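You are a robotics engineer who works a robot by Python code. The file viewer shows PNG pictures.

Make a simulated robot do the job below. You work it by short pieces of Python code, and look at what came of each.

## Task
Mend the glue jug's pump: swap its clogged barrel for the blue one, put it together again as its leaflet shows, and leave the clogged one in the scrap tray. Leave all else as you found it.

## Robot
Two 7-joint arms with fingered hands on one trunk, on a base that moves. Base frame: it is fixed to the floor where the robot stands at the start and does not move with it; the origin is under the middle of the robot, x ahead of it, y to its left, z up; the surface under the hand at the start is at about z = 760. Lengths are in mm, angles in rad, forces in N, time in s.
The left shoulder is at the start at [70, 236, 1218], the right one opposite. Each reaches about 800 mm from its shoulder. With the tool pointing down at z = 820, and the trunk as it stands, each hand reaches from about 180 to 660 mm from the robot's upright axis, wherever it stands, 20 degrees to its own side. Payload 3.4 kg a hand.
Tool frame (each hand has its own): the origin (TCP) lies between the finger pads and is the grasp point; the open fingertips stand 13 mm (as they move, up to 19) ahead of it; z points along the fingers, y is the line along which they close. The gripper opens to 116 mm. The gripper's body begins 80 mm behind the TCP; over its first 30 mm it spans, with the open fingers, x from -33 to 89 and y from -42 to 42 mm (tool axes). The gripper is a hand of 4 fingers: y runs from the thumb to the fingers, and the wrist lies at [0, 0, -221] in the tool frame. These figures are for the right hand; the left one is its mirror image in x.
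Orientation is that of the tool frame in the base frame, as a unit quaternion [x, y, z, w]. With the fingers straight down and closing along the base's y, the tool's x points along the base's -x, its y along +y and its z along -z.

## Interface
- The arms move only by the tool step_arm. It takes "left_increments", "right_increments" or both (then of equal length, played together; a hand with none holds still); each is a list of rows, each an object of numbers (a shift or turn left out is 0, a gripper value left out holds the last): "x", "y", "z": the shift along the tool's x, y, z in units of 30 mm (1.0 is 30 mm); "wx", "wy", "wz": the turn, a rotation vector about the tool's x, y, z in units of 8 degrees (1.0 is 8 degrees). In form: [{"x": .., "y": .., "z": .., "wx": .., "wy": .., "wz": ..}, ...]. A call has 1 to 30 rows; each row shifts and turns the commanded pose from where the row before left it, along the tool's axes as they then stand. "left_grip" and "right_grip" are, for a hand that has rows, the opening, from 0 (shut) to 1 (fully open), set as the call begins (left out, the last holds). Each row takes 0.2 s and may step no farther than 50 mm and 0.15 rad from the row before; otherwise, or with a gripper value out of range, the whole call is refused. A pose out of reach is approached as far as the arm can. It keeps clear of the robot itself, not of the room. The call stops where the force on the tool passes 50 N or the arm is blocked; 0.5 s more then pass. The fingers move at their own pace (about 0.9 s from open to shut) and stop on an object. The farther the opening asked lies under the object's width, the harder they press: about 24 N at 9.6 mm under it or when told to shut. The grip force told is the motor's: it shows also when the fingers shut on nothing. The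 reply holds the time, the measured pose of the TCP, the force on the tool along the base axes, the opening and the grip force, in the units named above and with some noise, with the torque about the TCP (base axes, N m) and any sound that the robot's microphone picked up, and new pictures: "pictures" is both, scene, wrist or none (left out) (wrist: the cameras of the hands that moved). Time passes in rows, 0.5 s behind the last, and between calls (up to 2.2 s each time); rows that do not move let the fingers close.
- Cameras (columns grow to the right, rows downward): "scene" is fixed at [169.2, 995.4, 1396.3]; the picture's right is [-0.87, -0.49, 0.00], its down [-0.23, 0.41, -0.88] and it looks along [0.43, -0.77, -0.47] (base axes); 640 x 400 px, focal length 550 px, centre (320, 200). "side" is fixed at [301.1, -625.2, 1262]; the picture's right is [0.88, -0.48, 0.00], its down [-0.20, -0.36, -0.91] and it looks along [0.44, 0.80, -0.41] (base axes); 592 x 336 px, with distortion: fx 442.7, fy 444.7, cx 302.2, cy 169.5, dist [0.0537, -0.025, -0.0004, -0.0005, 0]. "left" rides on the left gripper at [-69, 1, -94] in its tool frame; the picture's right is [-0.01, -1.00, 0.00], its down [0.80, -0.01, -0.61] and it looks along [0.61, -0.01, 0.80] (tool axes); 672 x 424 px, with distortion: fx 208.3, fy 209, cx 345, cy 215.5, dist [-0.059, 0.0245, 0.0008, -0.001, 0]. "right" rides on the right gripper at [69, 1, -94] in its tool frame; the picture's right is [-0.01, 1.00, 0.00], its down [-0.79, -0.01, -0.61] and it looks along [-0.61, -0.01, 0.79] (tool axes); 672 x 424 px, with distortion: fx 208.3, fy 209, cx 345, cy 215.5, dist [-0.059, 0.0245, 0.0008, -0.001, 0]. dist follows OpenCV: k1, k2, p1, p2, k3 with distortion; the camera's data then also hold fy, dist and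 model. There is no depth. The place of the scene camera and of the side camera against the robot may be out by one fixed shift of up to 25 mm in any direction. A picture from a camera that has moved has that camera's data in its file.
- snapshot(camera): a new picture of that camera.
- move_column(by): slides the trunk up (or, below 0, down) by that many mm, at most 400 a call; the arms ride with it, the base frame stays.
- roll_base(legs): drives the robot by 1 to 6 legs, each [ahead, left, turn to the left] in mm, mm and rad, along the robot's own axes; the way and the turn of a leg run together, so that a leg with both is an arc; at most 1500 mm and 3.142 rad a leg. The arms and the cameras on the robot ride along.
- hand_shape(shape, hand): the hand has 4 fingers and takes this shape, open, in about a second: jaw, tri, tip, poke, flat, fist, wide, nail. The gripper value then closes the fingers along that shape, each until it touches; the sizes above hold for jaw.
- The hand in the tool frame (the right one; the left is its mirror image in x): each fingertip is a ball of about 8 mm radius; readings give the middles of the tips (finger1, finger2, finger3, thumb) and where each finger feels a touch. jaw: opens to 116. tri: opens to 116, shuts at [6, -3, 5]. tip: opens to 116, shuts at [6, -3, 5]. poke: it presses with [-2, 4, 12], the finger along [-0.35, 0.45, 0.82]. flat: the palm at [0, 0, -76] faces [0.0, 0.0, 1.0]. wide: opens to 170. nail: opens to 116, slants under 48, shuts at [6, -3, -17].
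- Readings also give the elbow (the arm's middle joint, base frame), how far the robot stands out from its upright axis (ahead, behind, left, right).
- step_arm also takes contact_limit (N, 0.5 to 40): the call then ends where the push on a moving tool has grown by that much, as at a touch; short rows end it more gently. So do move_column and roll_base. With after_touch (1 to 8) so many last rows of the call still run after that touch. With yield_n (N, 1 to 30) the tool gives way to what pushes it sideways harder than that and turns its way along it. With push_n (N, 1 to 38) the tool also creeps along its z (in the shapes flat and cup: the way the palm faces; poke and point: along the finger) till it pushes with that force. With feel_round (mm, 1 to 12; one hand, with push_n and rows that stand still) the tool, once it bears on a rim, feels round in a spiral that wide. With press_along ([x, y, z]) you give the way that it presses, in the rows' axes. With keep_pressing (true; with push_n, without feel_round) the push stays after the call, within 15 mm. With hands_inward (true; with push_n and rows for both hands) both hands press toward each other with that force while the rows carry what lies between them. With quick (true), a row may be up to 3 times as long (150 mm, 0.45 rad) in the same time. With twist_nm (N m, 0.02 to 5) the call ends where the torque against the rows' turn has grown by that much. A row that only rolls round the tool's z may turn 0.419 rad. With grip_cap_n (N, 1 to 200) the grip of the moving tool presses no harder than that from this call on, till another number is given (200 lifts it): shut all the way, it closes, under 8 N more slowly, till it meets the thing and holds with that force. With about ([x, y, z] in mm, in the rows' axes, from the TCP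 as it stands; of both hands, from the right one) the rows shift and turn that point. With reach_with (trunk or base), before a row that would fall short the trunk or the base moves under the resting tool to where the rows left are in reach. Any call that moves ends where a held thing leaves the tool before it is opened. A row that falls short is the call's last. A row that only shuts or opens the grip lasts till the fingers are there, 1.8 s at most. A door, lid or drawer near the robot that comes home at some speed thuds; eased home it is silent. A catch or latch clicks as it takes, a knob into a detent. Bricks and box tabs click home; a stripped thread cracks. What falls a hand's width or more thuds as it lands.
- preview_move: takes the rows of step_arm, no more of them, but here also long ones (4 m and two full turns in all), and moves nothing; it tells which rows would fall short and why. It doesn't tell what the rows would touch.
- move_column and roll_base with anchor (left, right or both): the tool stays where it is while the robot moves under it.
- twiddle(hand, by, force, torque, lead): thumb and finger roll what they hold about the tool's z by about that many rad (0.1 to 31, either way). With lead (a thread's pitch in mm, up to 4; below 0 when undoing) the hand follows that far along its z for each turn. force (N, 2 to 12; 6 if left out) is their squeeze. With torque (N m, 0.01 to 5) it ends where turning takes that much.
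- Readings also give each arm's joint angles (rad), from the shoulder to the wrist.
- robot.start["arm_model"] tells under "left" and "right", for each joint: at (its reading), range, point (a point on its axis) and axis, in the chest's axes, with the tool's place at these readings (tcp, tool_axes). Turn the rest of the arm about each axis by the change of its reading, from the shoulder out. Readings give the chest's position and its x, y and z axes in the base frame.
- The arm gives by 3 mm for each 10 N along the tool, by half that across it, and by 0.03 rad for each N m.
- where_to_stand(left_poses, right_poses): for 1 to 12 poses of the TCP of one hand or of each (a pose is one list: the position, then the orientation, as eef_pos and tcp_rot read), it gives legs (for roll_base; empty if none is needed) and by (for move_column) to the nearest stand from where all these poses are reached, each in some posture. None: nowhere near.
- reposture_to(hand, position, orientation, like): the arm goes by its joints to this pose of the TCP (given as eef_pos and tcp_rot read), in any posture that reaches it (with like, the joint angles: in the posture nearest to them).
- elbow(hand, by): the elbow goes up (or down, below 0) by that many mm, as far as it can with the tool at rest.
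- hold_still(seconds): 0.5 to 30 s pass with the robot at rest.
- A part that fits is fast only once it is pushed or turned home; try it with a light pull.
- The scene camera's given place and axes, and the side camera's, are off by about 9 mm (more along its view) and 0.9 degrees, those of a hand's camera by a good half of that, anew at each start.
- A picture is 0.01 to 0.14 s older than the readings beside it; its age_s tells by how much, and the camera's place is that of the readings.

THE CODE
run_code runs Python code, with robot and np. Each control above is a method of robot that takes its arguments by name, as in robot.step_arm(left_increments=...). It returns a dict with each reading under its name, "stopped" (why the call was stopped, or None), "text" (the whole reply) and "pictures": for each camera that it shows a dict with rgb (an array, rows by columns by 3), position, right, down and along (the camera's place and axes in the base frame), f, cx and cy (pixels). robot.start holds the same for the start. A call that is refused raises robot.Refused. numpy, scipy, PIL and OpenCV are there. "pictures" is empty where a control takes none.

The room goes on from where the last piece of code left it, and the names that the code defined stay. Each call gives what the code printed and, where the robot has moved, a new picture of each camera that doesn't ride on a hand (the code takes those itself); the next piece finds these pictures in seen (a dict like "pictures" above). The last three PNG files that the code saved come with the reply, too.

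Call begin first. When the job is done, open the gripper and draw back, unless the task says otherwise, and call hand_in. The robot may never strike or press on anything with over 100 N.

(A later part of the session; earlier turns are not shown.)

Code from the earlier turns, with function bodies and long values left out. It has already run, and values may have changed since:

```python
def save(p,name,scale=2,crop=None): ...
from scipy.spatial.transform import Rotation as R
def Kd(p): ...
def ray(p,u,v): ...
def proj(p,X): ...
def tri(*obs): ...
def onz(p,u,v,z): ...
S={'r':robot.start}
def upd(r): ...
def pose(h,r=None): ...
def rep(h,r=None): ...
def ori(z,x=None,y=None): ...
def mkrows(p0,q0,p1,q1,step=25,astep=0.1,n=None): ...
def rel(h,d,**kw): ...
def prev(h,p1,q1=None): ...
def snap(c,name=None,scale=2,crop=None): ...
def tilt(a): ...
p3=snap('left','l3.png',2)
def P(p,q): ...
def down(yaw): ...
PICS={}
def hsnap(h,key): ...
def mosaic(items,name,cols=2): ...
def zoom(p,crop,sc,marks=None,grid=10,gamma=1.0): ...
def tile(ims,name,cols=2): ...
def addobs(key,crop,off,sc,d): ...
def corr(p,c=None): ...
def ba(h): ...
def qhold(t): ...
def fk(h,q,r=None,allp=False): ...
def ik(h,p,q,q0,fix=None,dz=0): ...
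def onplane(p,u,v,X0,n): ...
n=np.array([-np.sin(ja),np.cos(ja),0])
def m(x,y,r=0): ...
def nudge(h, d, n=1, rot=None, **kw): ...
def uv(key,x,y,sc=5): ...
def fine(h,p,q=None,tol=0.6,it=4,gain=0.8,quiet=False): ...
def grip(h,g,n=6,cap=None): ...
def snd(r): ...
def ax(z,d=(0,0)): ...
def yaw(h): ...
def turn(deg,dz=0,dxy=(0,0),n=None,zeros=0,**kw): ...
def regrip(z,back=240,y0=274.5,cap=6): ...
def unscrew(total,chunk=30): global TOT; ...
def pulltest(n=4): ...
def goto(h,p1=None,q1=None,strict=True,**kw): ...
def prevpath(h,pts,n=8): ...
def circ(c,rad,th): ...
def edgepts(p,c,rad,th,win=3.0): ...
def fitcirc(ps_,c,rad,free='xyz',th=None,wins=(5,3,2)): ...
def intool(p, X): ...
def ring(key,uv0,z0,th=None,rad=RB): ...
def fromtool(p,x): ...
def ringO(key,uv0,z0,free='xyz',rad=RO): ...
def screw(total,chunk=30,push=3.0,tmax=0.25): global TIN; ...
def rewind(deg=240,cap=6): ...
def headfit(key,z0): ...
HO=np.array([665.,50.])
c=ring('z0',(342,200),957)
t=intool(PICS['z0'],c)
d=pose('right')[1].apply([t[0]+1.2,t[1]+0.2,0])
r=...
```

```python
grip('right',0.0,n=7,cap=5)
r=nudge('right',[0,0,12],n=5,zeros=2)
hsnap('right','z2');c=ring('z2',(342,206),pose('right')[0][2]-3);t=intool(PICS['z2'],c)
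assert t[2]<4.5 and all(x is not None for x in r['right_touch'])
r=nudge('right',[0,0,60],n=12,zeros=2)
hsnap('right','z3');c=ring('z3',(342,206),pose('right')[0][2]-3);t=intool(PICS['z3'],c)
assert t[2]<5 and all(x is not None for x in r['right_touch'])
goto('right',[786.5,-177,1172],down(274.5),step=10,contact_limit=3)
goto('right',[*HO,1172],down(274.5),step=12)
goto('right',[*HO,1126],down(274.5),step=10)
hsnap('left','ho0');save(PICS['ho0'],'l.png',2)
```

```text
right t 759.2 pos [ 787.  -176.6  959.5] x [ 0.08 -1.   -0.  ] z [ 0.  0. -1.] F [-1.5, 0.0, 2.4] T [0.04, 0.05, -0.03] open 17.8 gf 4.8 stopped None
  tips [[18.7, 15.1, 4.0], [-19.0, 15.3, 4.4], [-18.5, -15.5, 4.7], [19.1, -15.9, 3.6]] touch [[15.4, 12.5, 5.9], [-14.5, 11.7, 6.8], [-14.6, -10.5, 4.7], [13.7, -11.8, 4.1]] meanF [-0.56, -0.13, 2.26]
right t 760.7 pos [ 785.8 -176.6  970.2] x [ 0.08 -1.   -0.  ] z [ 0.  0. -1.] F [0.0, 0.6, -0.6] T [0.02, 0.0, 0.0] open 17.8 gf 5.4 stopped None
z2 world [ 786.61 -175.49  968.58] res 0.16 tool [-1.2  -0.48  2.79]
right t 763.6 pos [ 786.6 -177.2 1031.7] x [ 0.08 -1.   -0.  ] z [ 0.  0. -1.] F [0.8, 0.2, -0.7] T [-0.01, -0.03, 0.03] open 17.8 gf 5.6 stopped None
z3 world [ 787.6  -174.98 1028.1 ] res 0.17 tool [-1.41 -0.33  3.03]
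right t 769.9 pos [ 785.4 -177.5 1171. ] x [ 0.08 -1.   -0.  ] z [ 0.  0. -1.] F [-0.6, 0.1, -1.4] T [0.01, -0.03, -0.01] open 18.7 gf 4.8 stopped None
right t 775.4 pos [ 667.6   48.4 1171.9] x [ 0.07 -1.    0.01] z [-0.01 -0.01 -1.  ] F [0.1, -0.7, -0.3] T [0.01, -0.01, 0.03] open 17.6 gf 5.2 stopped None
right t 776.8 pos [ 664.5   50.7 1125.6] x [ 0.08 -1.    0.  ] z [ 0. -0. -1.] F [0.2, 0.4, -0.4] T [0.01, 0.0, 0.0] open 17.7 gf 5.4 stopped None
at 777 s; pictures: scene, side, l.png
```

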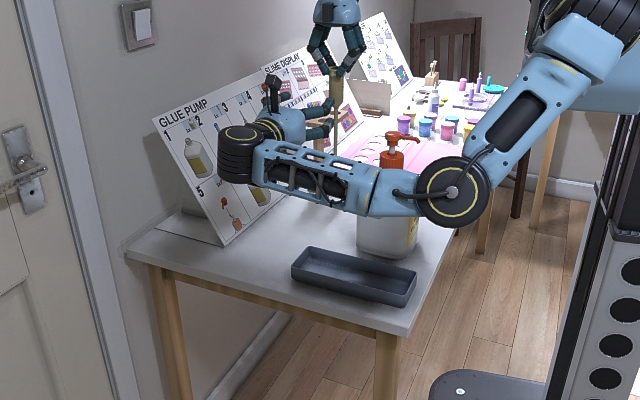

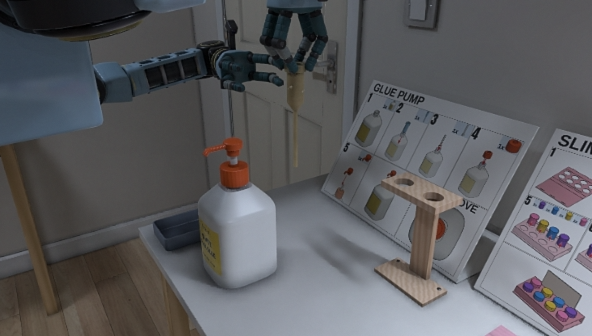

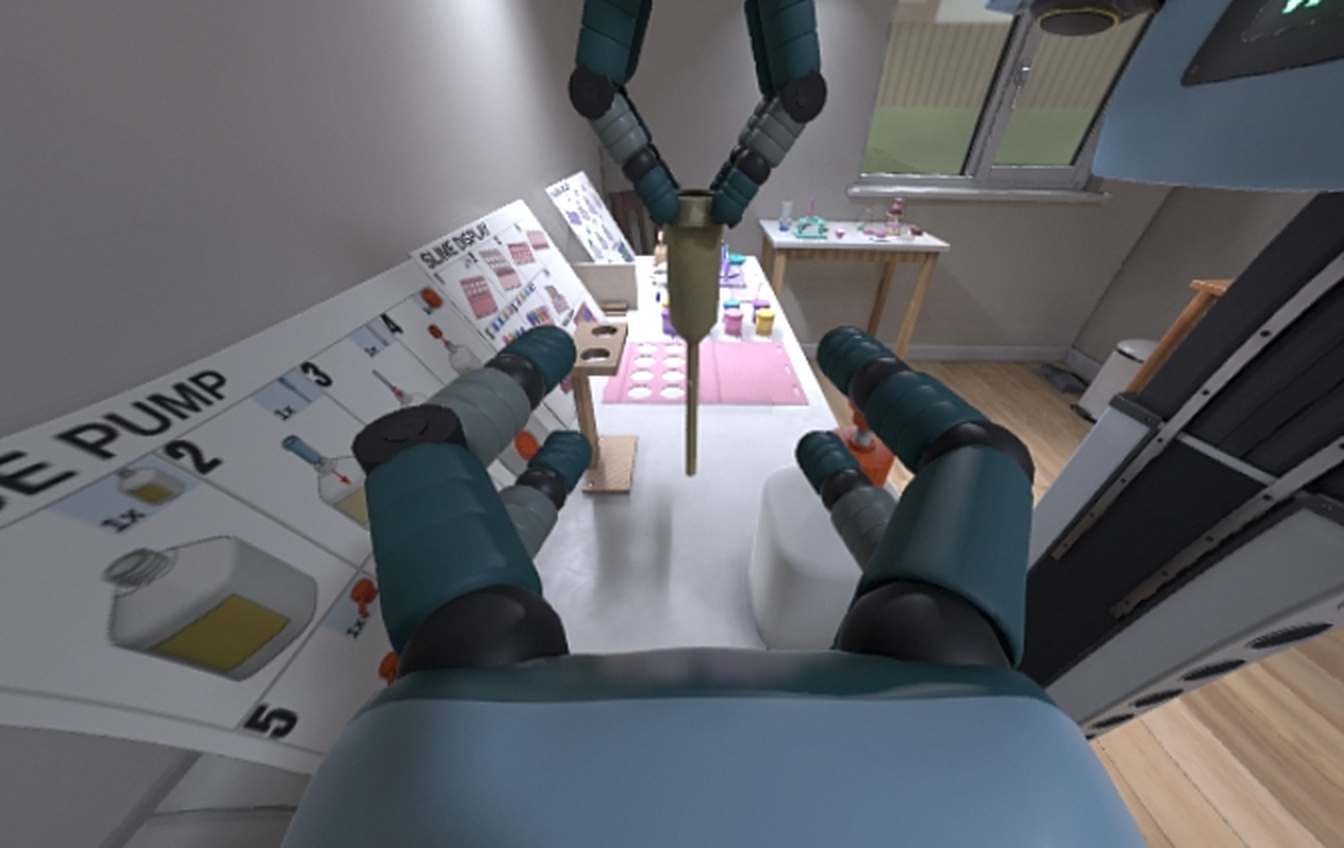

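```python
p=PICS['ho0'];Bc=np.array([664.6,50.5,0])
for nm,uv_,r_ in [('flange top',(695,192),0),('tipR',(727,226),19),('body end L',(671,322),0),('body end R',(716,322),0),('cone end',(692,342),0),('tip',(691,476),0)]:
    print(nm,onplane(p,uv_[0]/2-.25,uv_[1]/2-.25,Bc+n*r_,n))
goto('left',[662.5,75,1080],qhold(0),step=8,contact_limit=3,grip=0.42)
goto('left',[664.2,54.5,1080],qhold(0),step=4,contact_limit=3)
hsnap('left','ho1');d1=snap('side');hsnap('right','ho1r')
tile([zoom(PICS['ho1'],(270,90,430,290),4),zoom(d1,(255,30,335,130),8),zoom(PICS['ho1r'],(280,110,410,290),3.5)],'m.png',3)
```

```text
flange top [ 663.31   50.4  1121.06]
tipR [ 647.21   68.25 1109.69]
body end L [ 675.83   51.34 1055.08]
body end R [ 650.3    49.43 1055.42]
cone end [ 663.75   50.44 1042.91]
tip [663.06  50.38 936.02]
left t 782.3 pos [ 660.9   73.9 1079.9] x [-0. -0. -1.] z [ 0.08 -1.    0.  ] F [-0.1, 0.3, -0.1] T [-0.01, -0.02, 0.01] open 48.1 gf 0.0 stopped None
left t 783.8 pos [ 664.2   56.  1080.8] x [ 0.  0. -1.] z [ 0.07 -1.   -0.  ] F [0.2, 0.3, 0.2] T [0.02, 0.02, 0.01] open 48.1 gf 0.1 stopped None
at 784 s; pictures: scene, side, m.png
```

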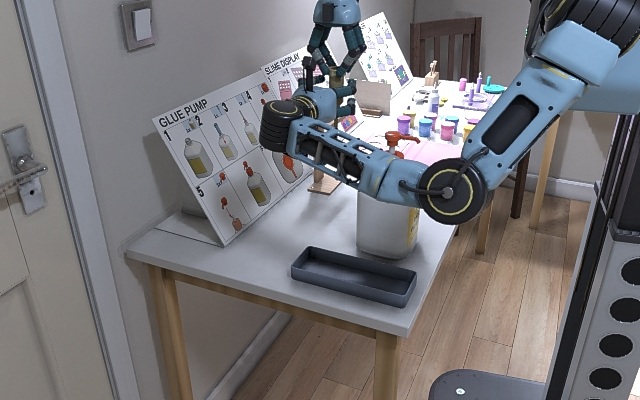

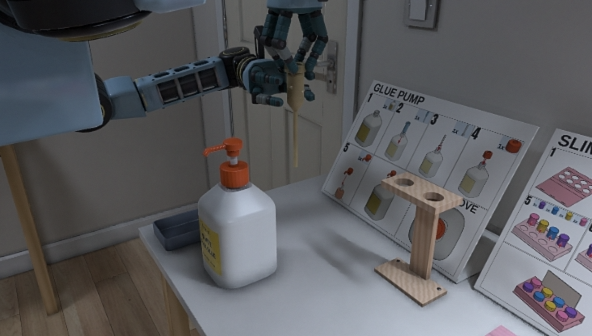

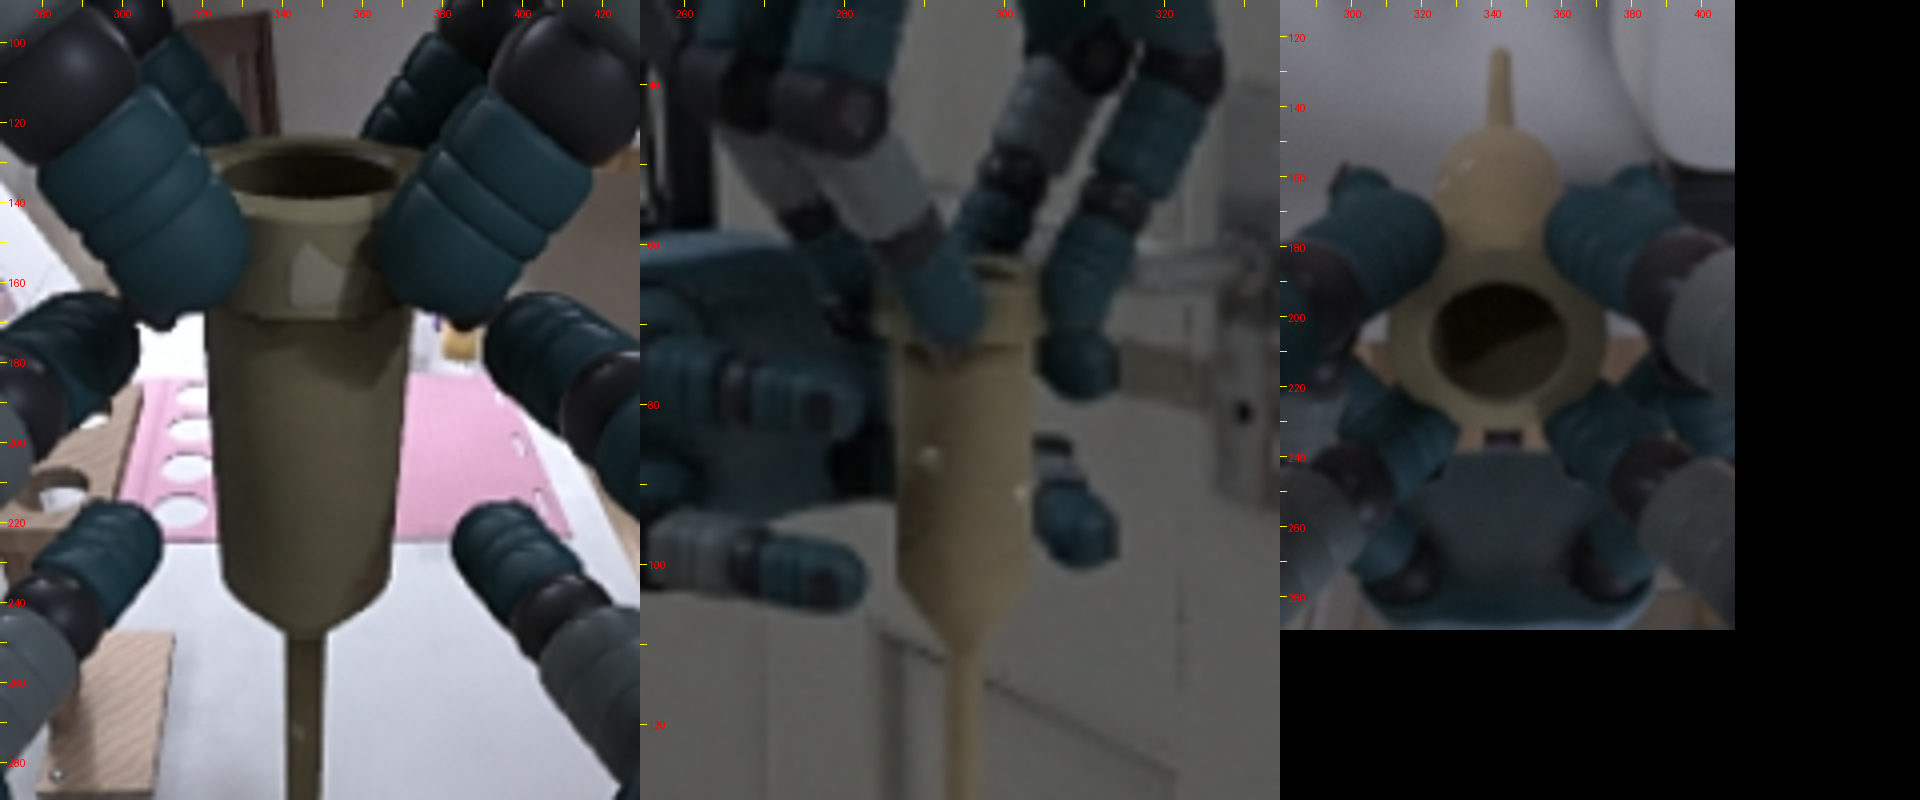

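```python
nudge('left',[0.1,-2.0,-1.5],n=2,zeros=1)
r=grip('left',0.0,n=8,cap=7)
print(r['right_wrist_force'],r.get('right_touch'))
hsnap('left','ho2');d1=snap('side')
tile([zoom(PICS['ho2'],(270,90,430,290),4),zoom(d1,(255,30,335,130),8)],'m.png',2)
```

```text
left t 784.4 pos [ 665.    52.7 1078.5] x [ 0.  0. -1.] z [ 0.07 -1.   -0.  ] F [0.0, 0.6, 0.3] T [0.02, 0.0, 0.01] open 48.1 gf 0.1 stopped None
left t 787.2 pos [ 665.1   52.3 1078.5] x [ 0.  0. -1.] z [ 0.07 -1.   -0.  ] F [0.6, -0.8, -0.3] T [0.03, 0.01, 0.0] open 25.2 gf 7.1 stopped None
  tips [[-18.8, 20.0, 4.9], [19.4, 20.7, 4.7], [18.6, -20.0, 4.4], [-19.3, -19.4, 4.0]] touch [[-19.5, 14.8, 3.1], [18.5, 14.7, 2.6], [18.6, -14.6, 2.4], [-19.0, -15.0, 2.2]] meanF [-0.03, -0.88, 0.24]
[-0.7, 2.0, -0.2] [[14.3, 11.1, 3.9], [-14.0, 11.4, 4.8], [-13.1, -11.2, 4.3], [15.7, -10.9, 4.8]]
at 787 s; pictures: scene, side, m.png
```

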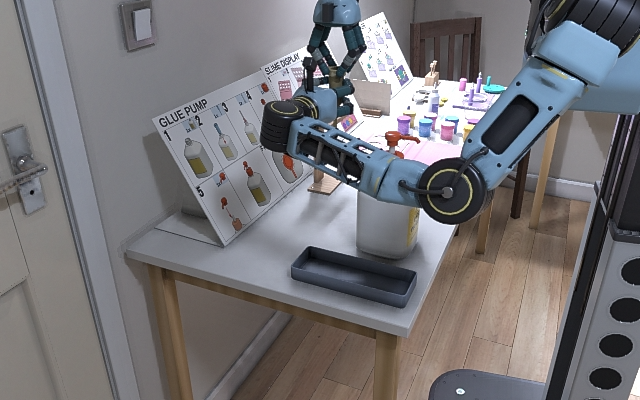

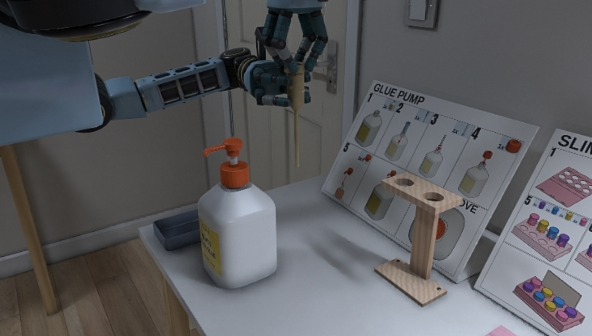

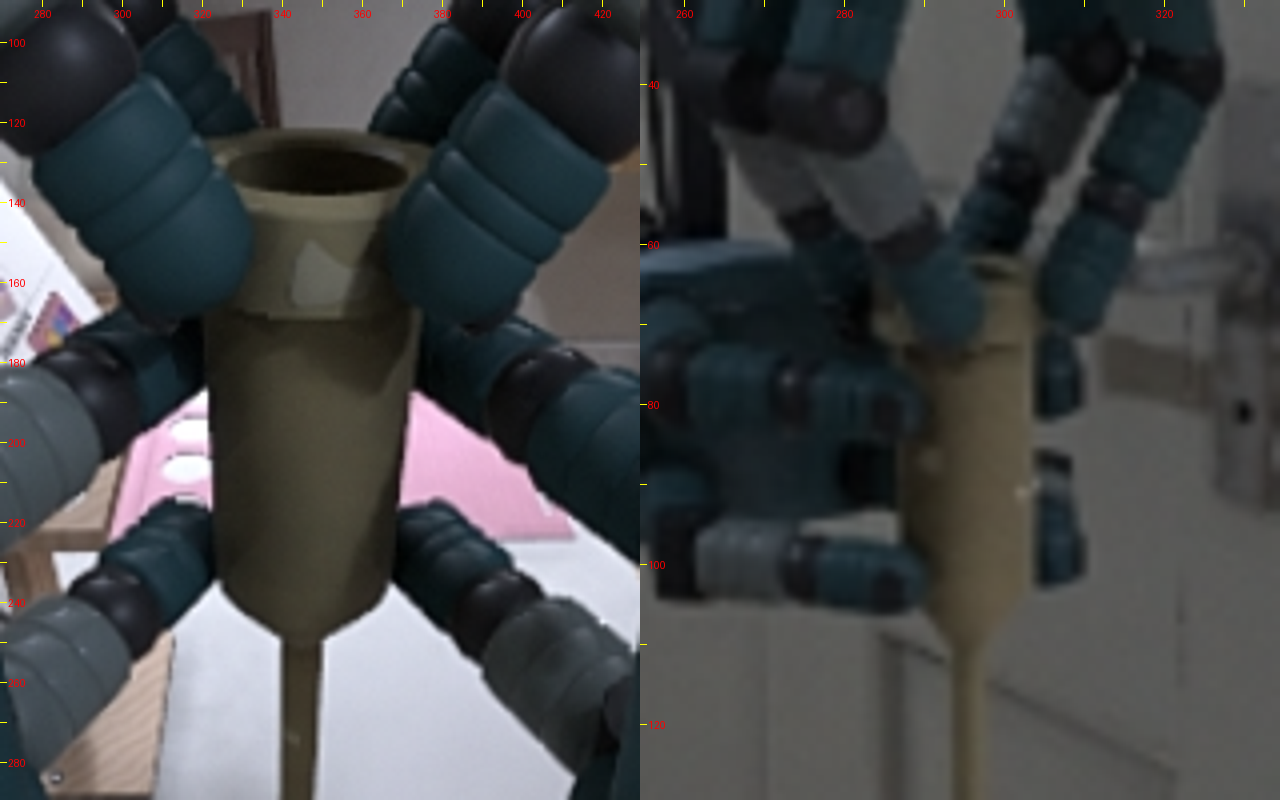

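```python
grip('right',0.22,n=3,cap=8);r=grip('right',0.4,n=2)
assert not r.get('right_touch');print(r.get('left_touch'))
nudge('right',[0,0,40],n=5)
goto('right',[690,-200,1165],down(274.5))
r=S['r'];print(r.get('left_touch'));assert all(x is not None for x in r['left_touch'])
ta=np.radians(4.6);qT=ori([0,0,-1],x=[np.cos(ta),np.sin(ta),0])
goto('left',[650,190,1085],qhold(0),step=15)
goto('left',[540,215,1060],qT,step=10,astep=0.07)
print(S['r'].get('left_touch'),S['r']['left_joint angles'])
goto('left',[491,200,880],qT,step=15)
hsnap('left','t0');save(PICS['t0'],'l.png',2)
```

```text
right t 788.6 pos [ 664.6   50.3 1125.5] x [ 0.08 -1.    0.  ] z [ 0. -0. -1.] F [0.0, 0.2, -0.8] T [0.03, -0.01, -0.03] open 23.1 gf 0.1 stopped None
  tips [[18.9, 18.8, 4.3], [-19.1, 18.8, 5.0], [-18.7, -18.6, 4.5], [19.8, -19.0, 4.2]] touch None meanF [-0.1, 0.64, -0.06]
right t 789.6 pos [ 664.6   50.3 1125.5] x [ 0.08 -1.    0.  ] z [ 0. -0. -1.] F [-0.4, -1.0, 0.0] T [0.02, 0.01, -0.03] open 46.1 gf 0.0 stopped None
  tips [[18.9, 31.0, 5.4], [-18.8, 31.3, 5.2], [-18.8, -30.9, 3.5], [18.8, -31.4, 3.6]] touch None meanF [-0.12, 0.24, 0.18]
[[-17.4, 15.2, 3.2], [18.3, 14.2, 2.7], [18.7, -14.1, 2.9], [-18.9, -13.8, 3.5]]
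right t 791.1 pos [ 663.2   50.2 1164.7] x [ 0.08 -1.    0.  ] z [ 0. -0. -1.] F [0.8, 0.1, -0.7] T [0.05, -0.01, 0.0] open 46.2 gf 0.0 stopped None
right t 794.7 pos [ 690.  -198.9 1164. ] x [ 0.08 -1.   -0.  ] z [-0.  0. -1.] F [-0.6, 1.5, -0.4] T [-0.02, 0.02, -0.01] open 46.2 gf 0.1 stopped None
[[-18.9, 14.9, 2.7], [19.6, 15.0, 2.2], [19.2, -14.3, 2.9], [-18.9, -15.3, 2.3]]
left t 797.3 pos [ 650.   191.6 1084.6] x [-0.01 -0.   -1.  ] z [ 0.07 -1.    0.  ] F [0.4, 0.7, -0.2] T [-0.01, 0.0, 0.02] open 25.3 gf 7.0 stopped None
left t 804.2 pos [ 538.8  214.2 1060.5] x [1.   0.08 0.01] z [ 0.01  0.   -1.  ] F [-0.2, -0.1, -1.1] T [-0.02, 0.0, 0.03] open 25.3 gf 6.8 stopped None
[[-18.9, 13.8, 3.0], [19.2, 13.6, 3.6], [19.2, -12.9, 3.2], [-18.5, -14.4, 3.1]] [1.185, 0.911, -1.126, 2.197, 1.449, -1.813, -0.51]
left t 807.4 pos [491.1 202.2 877.6] x [1.   0.08 0.  ] z [ 0.  0. -1.] F [0.1, 0.2, -1.3] T [-0.02, 0.01, 0.01] open 25.3 gf 7.7 stopped None
at 807 s; pictures: scene, side, l.png
```

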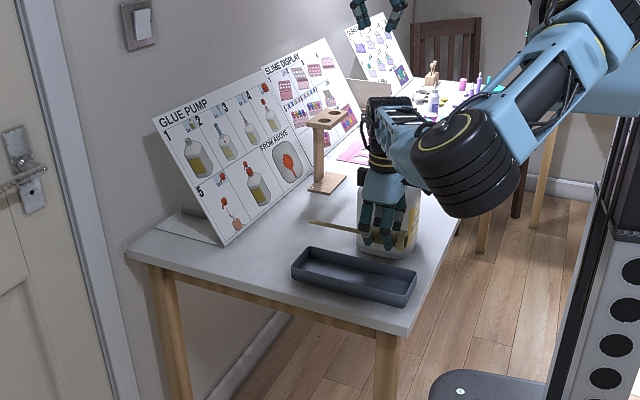

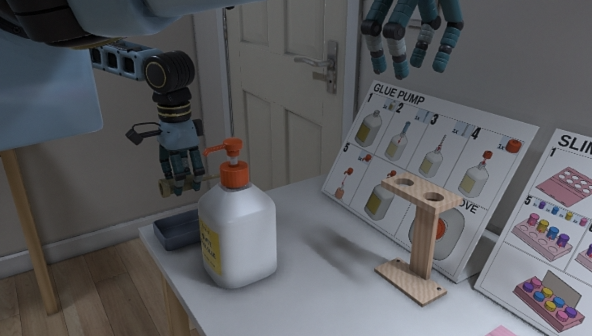

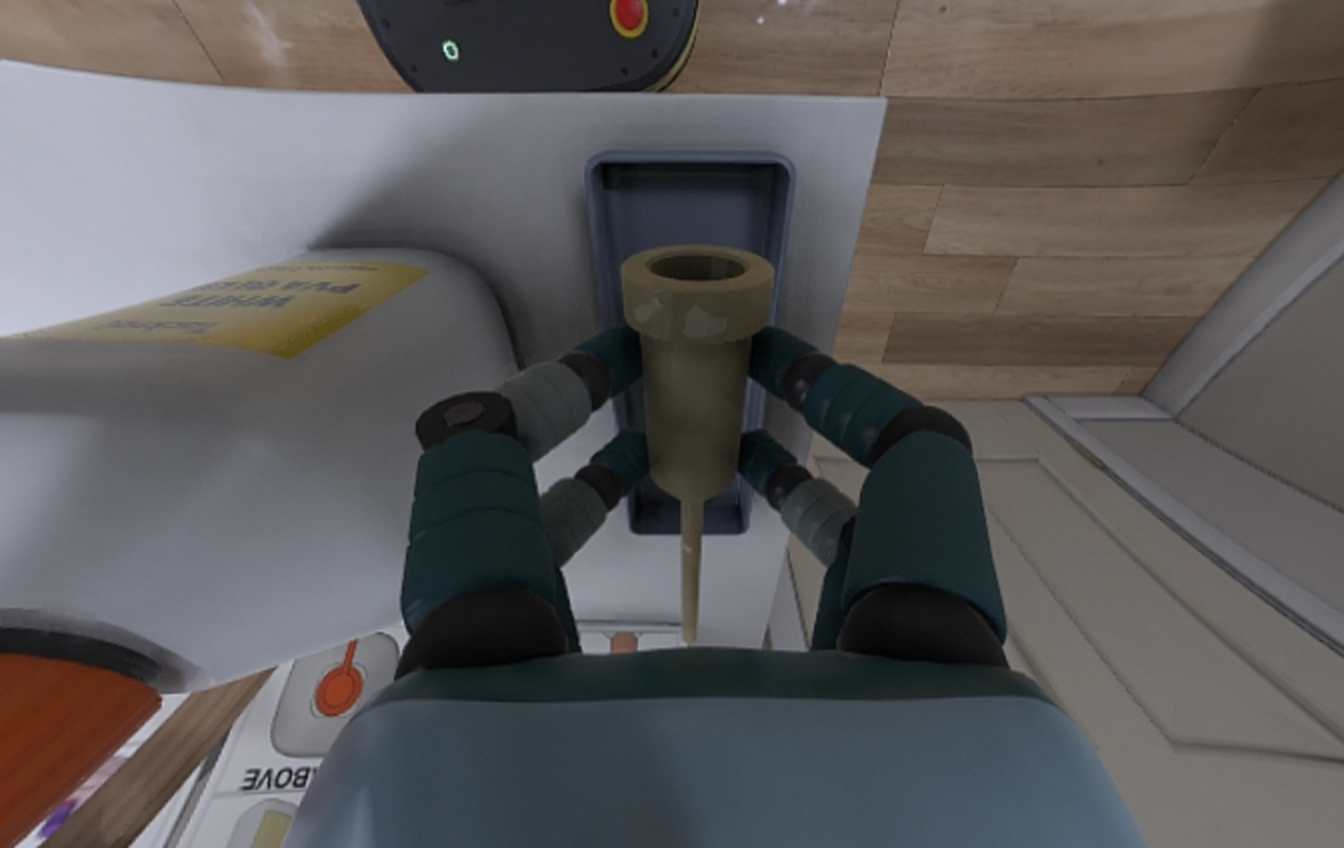

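```python
p=PICS['t0']
for z in (778,785):
    print(z,[onz(p,u/2-.25,v/2-.25,z).round() for u,v in [(586,152),(796,155),(629,534),(749,534)]])
print(tri((p,586/2,152/2),(p3,601/2,419/2)),tri((p,749/2,534/2),(p3,480/2,187/2)))
goto('left',[491,200,815],qT,step=8,contact_limit=3)
hsnap('left','t1');s1=snap('scene')
tile([zoom(PICS['t1'],(260,60,430,340),3),zoom(s1,(280,200,430,315),7)],'m.png',2)
```

```text
778 [array([434., 157., 778.]), array([427., 239., 778.]), array([665., 175., 778.]), array([658., 262., 778.])]
785 [array([433., 158., 785.]), array([427., 238., 785.]), array([656., 175., 785.]), array([649., 259., 785.])]
(array([433.34, 154.36, 771.21]), [1.7, 1.7]) (array([655.02, 257.68, 778.42]), [4.0, 4.0])
left t 810.3 pos [490.4 200.7 816. ] x [ 1.    0.08 -0.01] z [-0.01 -0.   -1.  ] F [0.0, 0.2, -0.3] T [-0.01, -0.03, 0.0] open 25.3 gf 7.1 stopped None
at 810 s; pictures: scene, side
```

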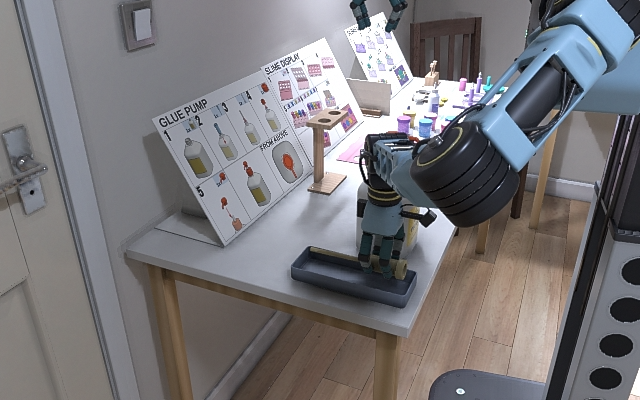

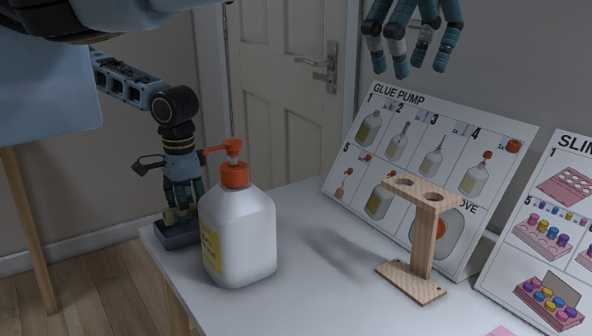

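```python
qT2=R.from_rotvec(np.radians(3)*np.array([-np.sin(ta),np.cos(ta),0]))*qT
goto('left',[491.5,202.5,796],qT2,step=4,contact_limit=3)
for i in range(24):
    r=nudge('left',[0,0,-1.2],zeros=2,quiet=True)
    if r['left_mean force'][2]>1.2:break
rep('left');print(r['left_mean force'],r.get('left_touch'))
hsnap('left','t2');s1=snap('scene')
tile([zoom(PICS['t2'],(260,60,430,340),3,gamma=0.7),zoom(s1,(280,200,430,315),7)],'m.png',2)
```

```text
left t 812.0 pos [491.9 201.2 795.7] x [ 1.    0.08 -0.04] z [-0.04 -0.   -1.  ] F [0.3, -0.5, -0.2] T [-0.01, 0.05, 0.03] open 25.3 gf 6.6 stopped None
left t 821.7 pos [491.8 202.5 781.9] x [ 1.    0.08 -0.05] z [-0.05  0.   -1.  ] F [-0.5, 0.1, 2.4] T [-0.01, 0.05, 0.0] open 25.5 gf 6.9 stopped None
[-1.05, 0.19, 3.03] [[-18.2, 14.6, 3.2], [18.5, 14.0, 3.3], [18.6, -13.5, 2.5], [-18.8, -14.1, 3.0]]
at 822 s; pictures: scene, side
```

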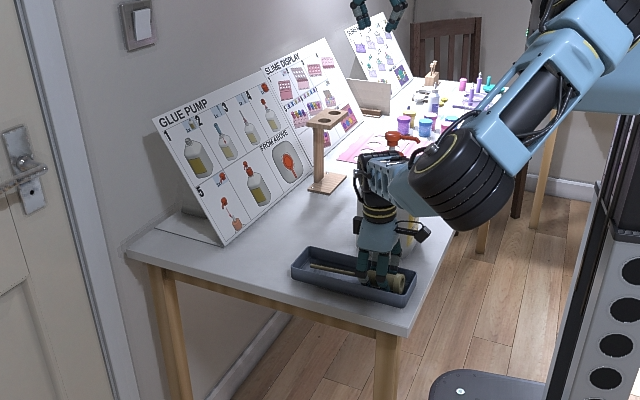

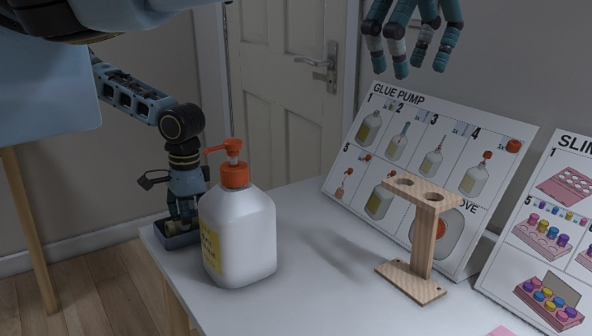

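```python
nudge('left',[0,0,0.6],quiet=True)
r=grip('left',0.32,n=4)
r=nudge('left',[0,0,40],n=14,contact_limit=3,zeros=2);print(r.get('left_touch'));snd(r)
hsnap('left','t3')
goto('left',[491,215,900],qT,step=15)
hsnap('left','t4');s1=snap('scene')
tile([zoom(PICS['t4'],(270,50,420,300),3.4,gamma=0.7),zoom(s1,(280,200,430,315),6)],'m.png',2)
```

```text
left t 824.6 pos [492.6 201.2 782.6] x [ 1.    0.08 -0.05] z [-0.05 -0.   -1.  ] F [-0.9, 2.0, 8.4] T [-0.02, -0.05, 0.06] open 36.0 gf 0.1 stopped None
  tips [[-19.2, 26.4, 5.4], [19.6, 24.2, 4.4], [19.2, -23.7, 3.7], [-19.2, -26.1, 5.0]] touch [[-17.9, 40.2, -6.1], [18.8, 40.2, -8.4], [19.8, -38.7, -8.3], [-17.7, -39.0, -5.9]] meanF [-0.27, 0.68, 4.84]
left t 828.2 pos [493.3 202.1 821.5] x [ 1.    0.08 -0.05] z [-0.05 -0.01 -1.  ] F [-0.6, -0.4, 1.0] T [-0.01, -0.02, 0.01] open 37.3 gf 0.1 stopped None
None
left t 829.9 pos [489.3 216.  900.6] x [1.   0.08 0.01] z [ 0.01 -0.   -1.  ] F [-0.6, 0.0, 0.3] T [0.02, -0.02, 0.0] open 37.3 gf 0.0 stopped None
at 830 s; pictures: scene, side, m.png
```

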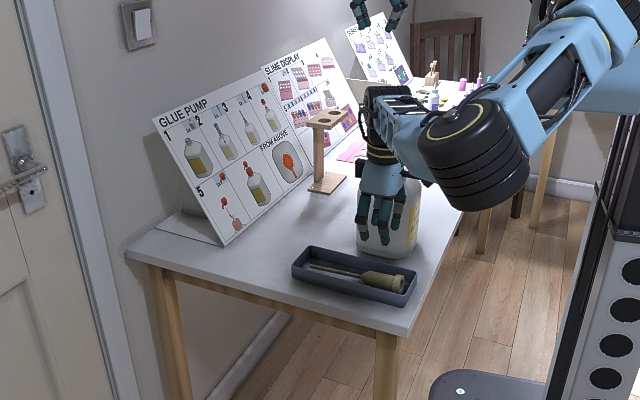

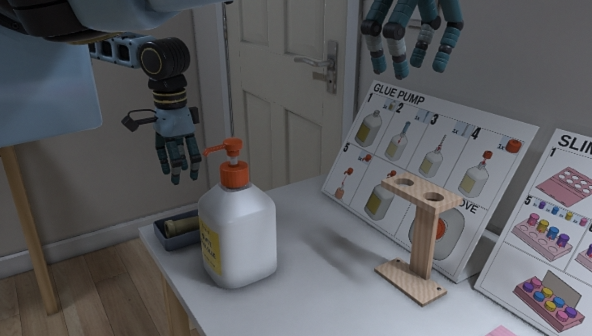

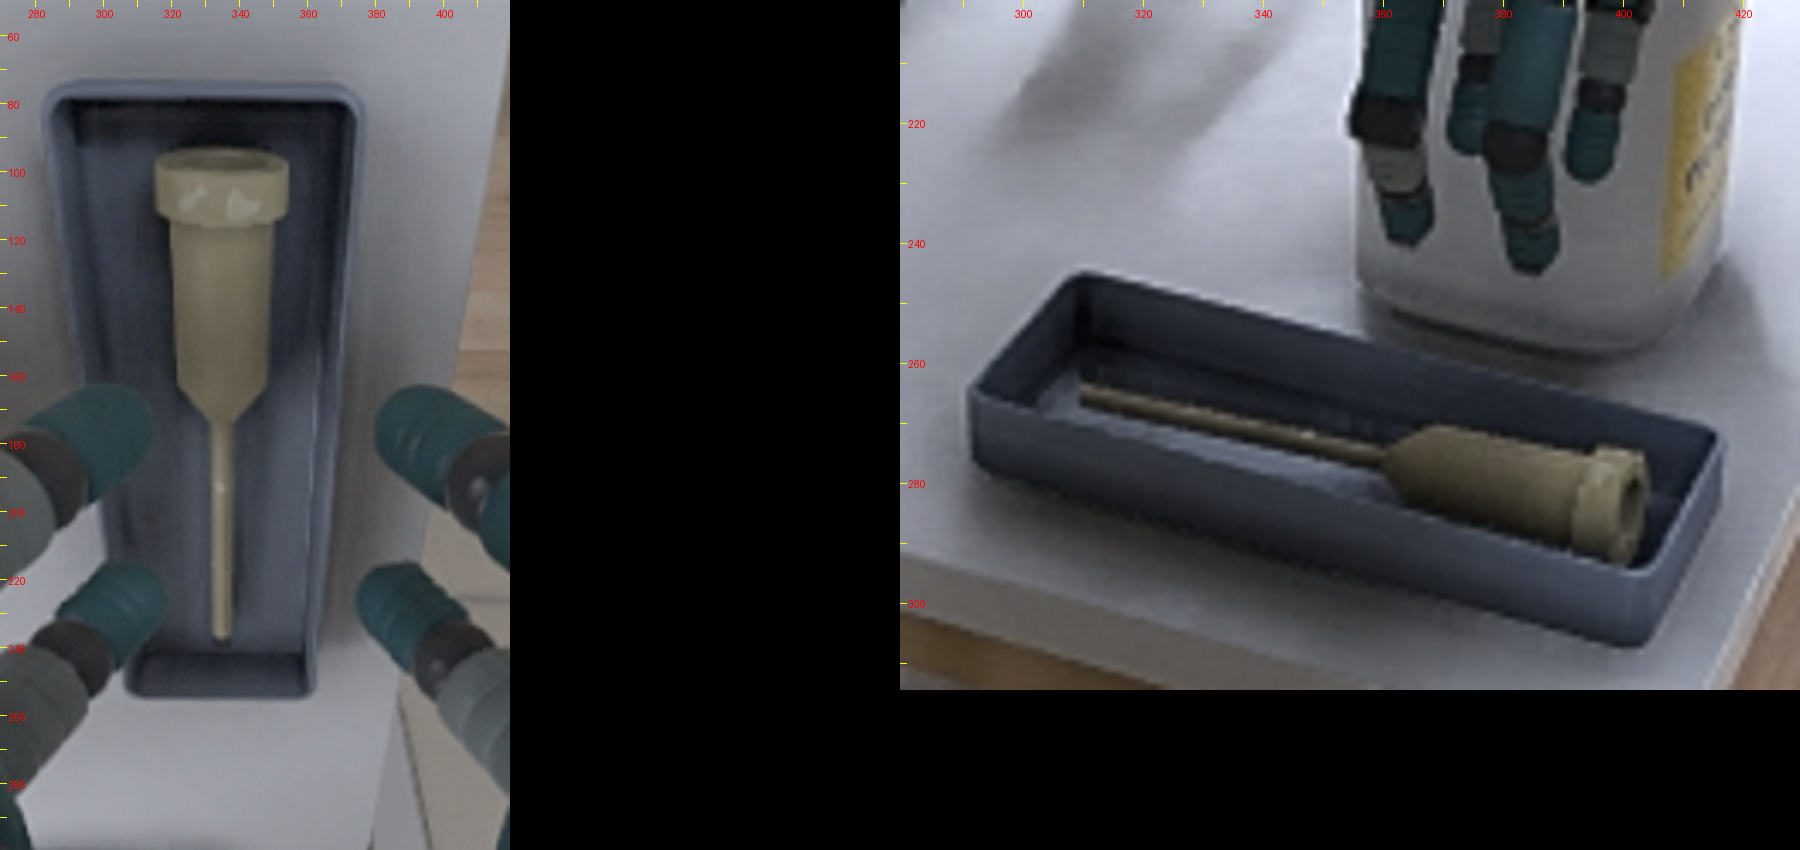

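```python
goto('left',[520,290,1000],qT,step=20)
goto('left',[560,310,1150],qT,step=20,grip=1.0,grip_cap_n=200,strict=False)
goto('right',[700,-250,1190],down(274.5),grip=1.0,grip_cap_n=200,strict=False)
r=upd(robot.hold_still(seconds=3));snd(r);rep('left');rep('right')
s1=snap('scene');d1=snap('side');s0=robot.start['pictures']['scene'];d0=robot.start['pictures']['side']
tile([zoom(s0,(140,70,520,330),2.4,grid=0),zoom(s1,(140,70,520,330),2.4,grid=0),zoom(d0,(130,70,592,336),2,grid=0),zoom(d1,(130,70,592,336),2,grid=0)],'m.png',2)
tile([zoom(d0,(195,130,255,195),10),zoom(d1,(195,130,255,195),10),zoom(s0,(370,122,430,187),10),zoom(s1,(370,122,430,187),10)],'m2.png',2)
```

```text
left t 831.8 pos [519.9 288.6 999.3] x [1.   0.09 0.  ] z [-0.  0. -1.] F [-0.1, -0.2, 0.1] T [0.0, -0.01, 0.02] open 37.3 gf 0.0 stopped None
left t 834.0 pos [ 560.3  309.7 1149.3] x [ 1.    0.08 -0.  ] z [-0.  0. -1.] F [-0.1, 0.5, -0.2] T [-0.02, -0.03, -0.01] open 114.8 gf 0.0 stopped None
right t 835.3 pos [ 700.5 -251.  1189.9] x [ 0.08 -1.   -0.  ] z [-0.  0. -1.] F [0.3, -0.1, -0.6] T [0.03, 0.02, 0.01] open 115.9 gf 0.0 stopped None
left t 838.3 pos [ 560.4  310.  1149.8] x [ 1.    0.08 -0.  ] z [-0.  0. -1.] F [0.4, -0.3, 0.0] T [-0.02, 0.02, -0.01] open 114.8 gf 0.0 stopped None
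right t 838.3 pos [ 700.4 -250.9 1189.9] x [ 0.08 -1.   -0.  ] z [-0.  0. -1.] F [-0.2, 0.5, 0.6] T [0.06, 0.01, 0.04] open 115.9 gf 0.0 stopped None
at 838 s; pictures: scene, side, m.png, m2.png
```

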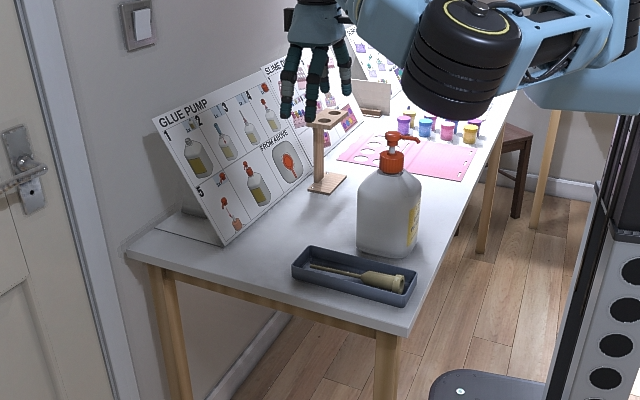

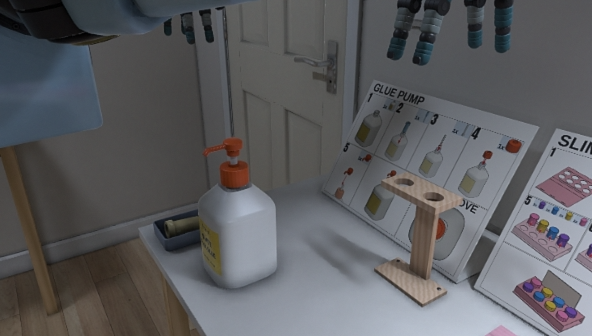

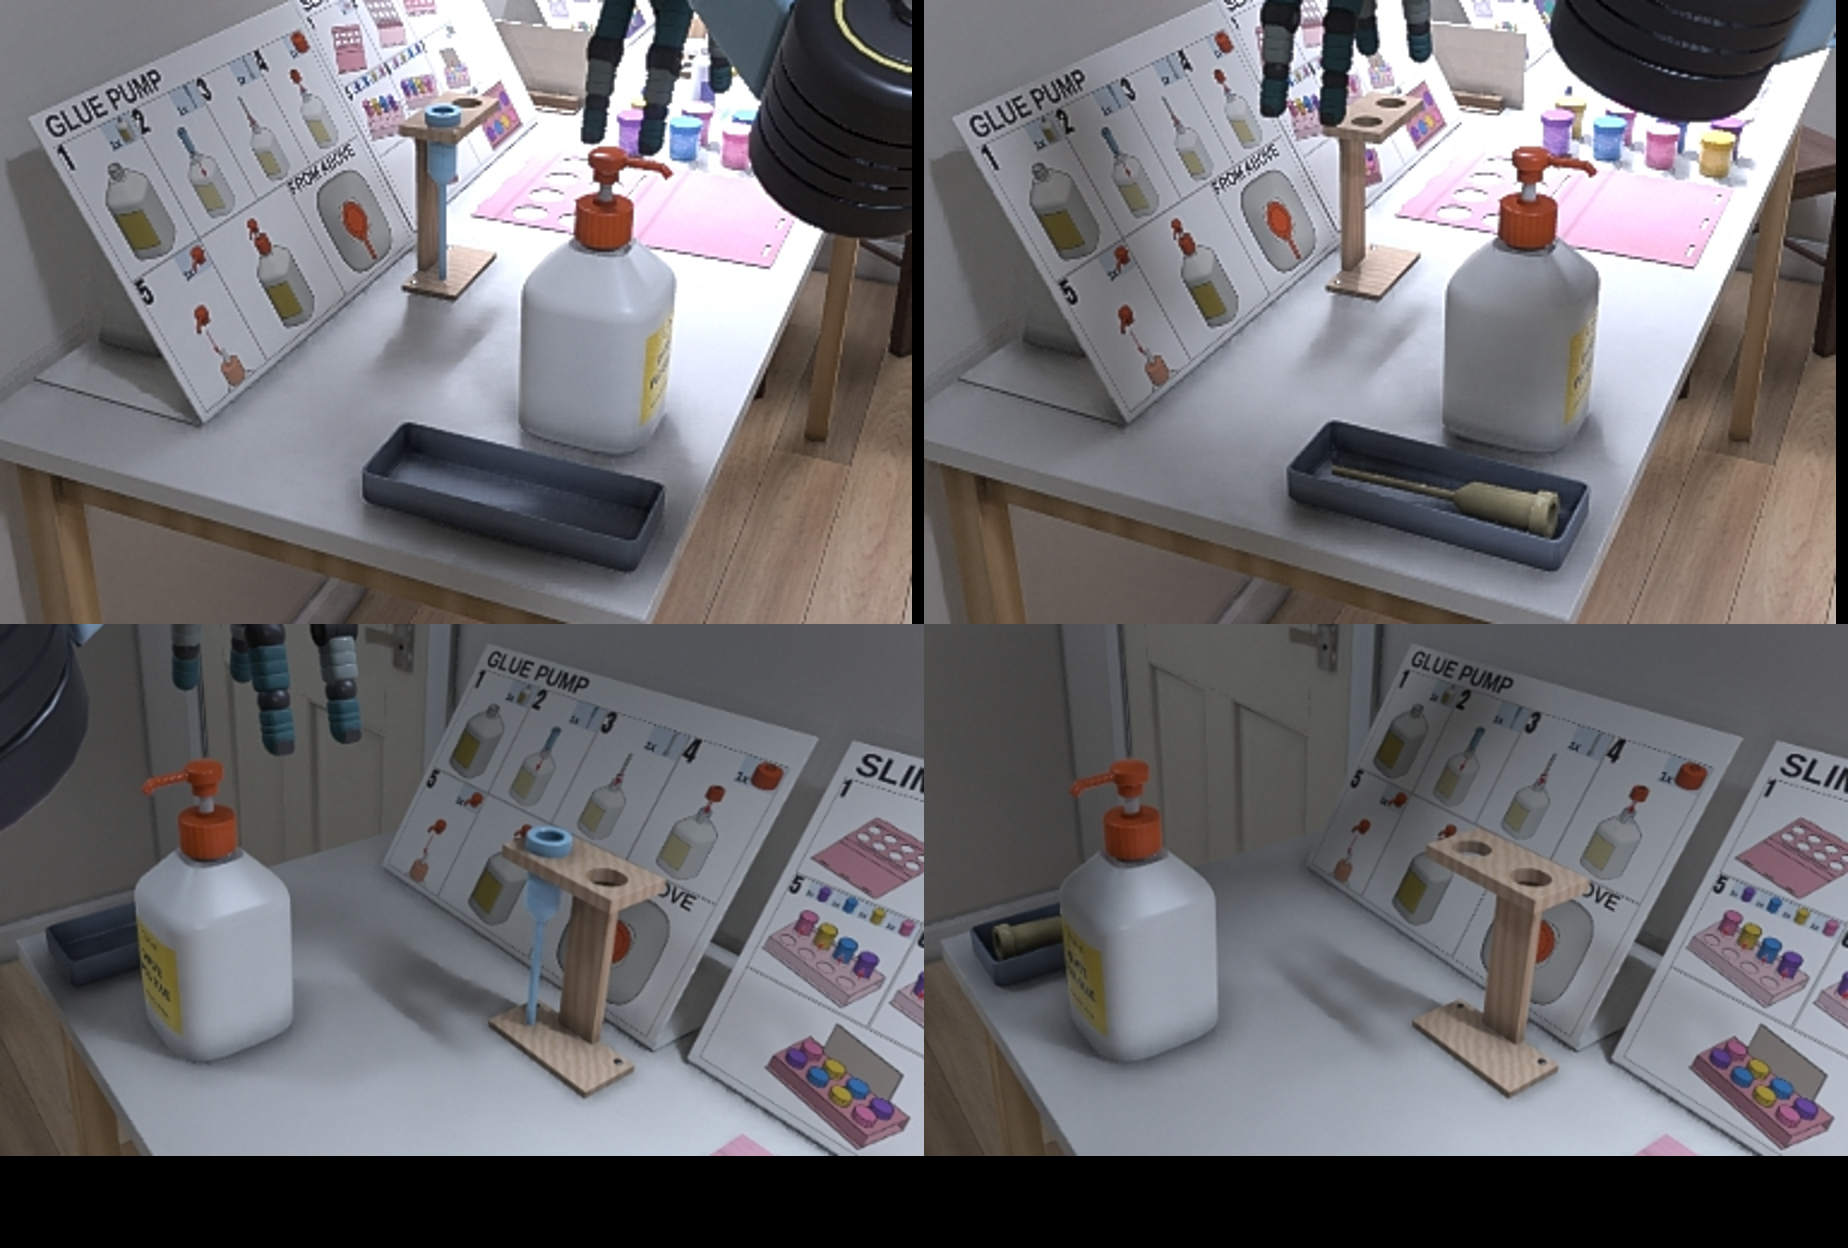

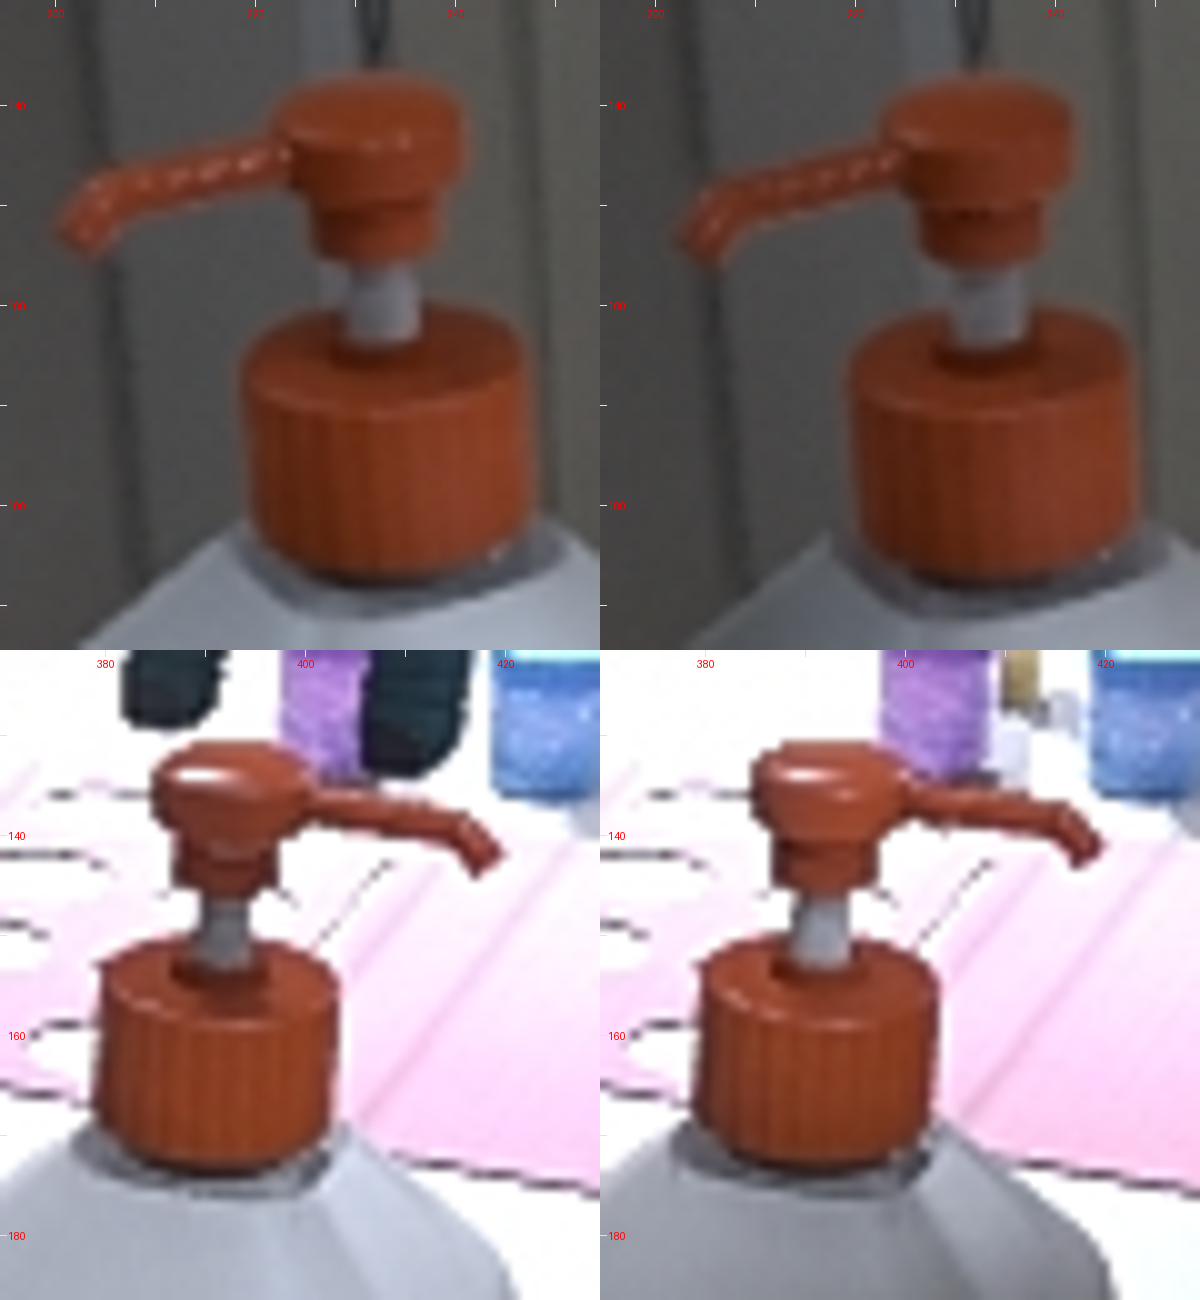

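Request:
hand_in()

```text
Handed in.
```

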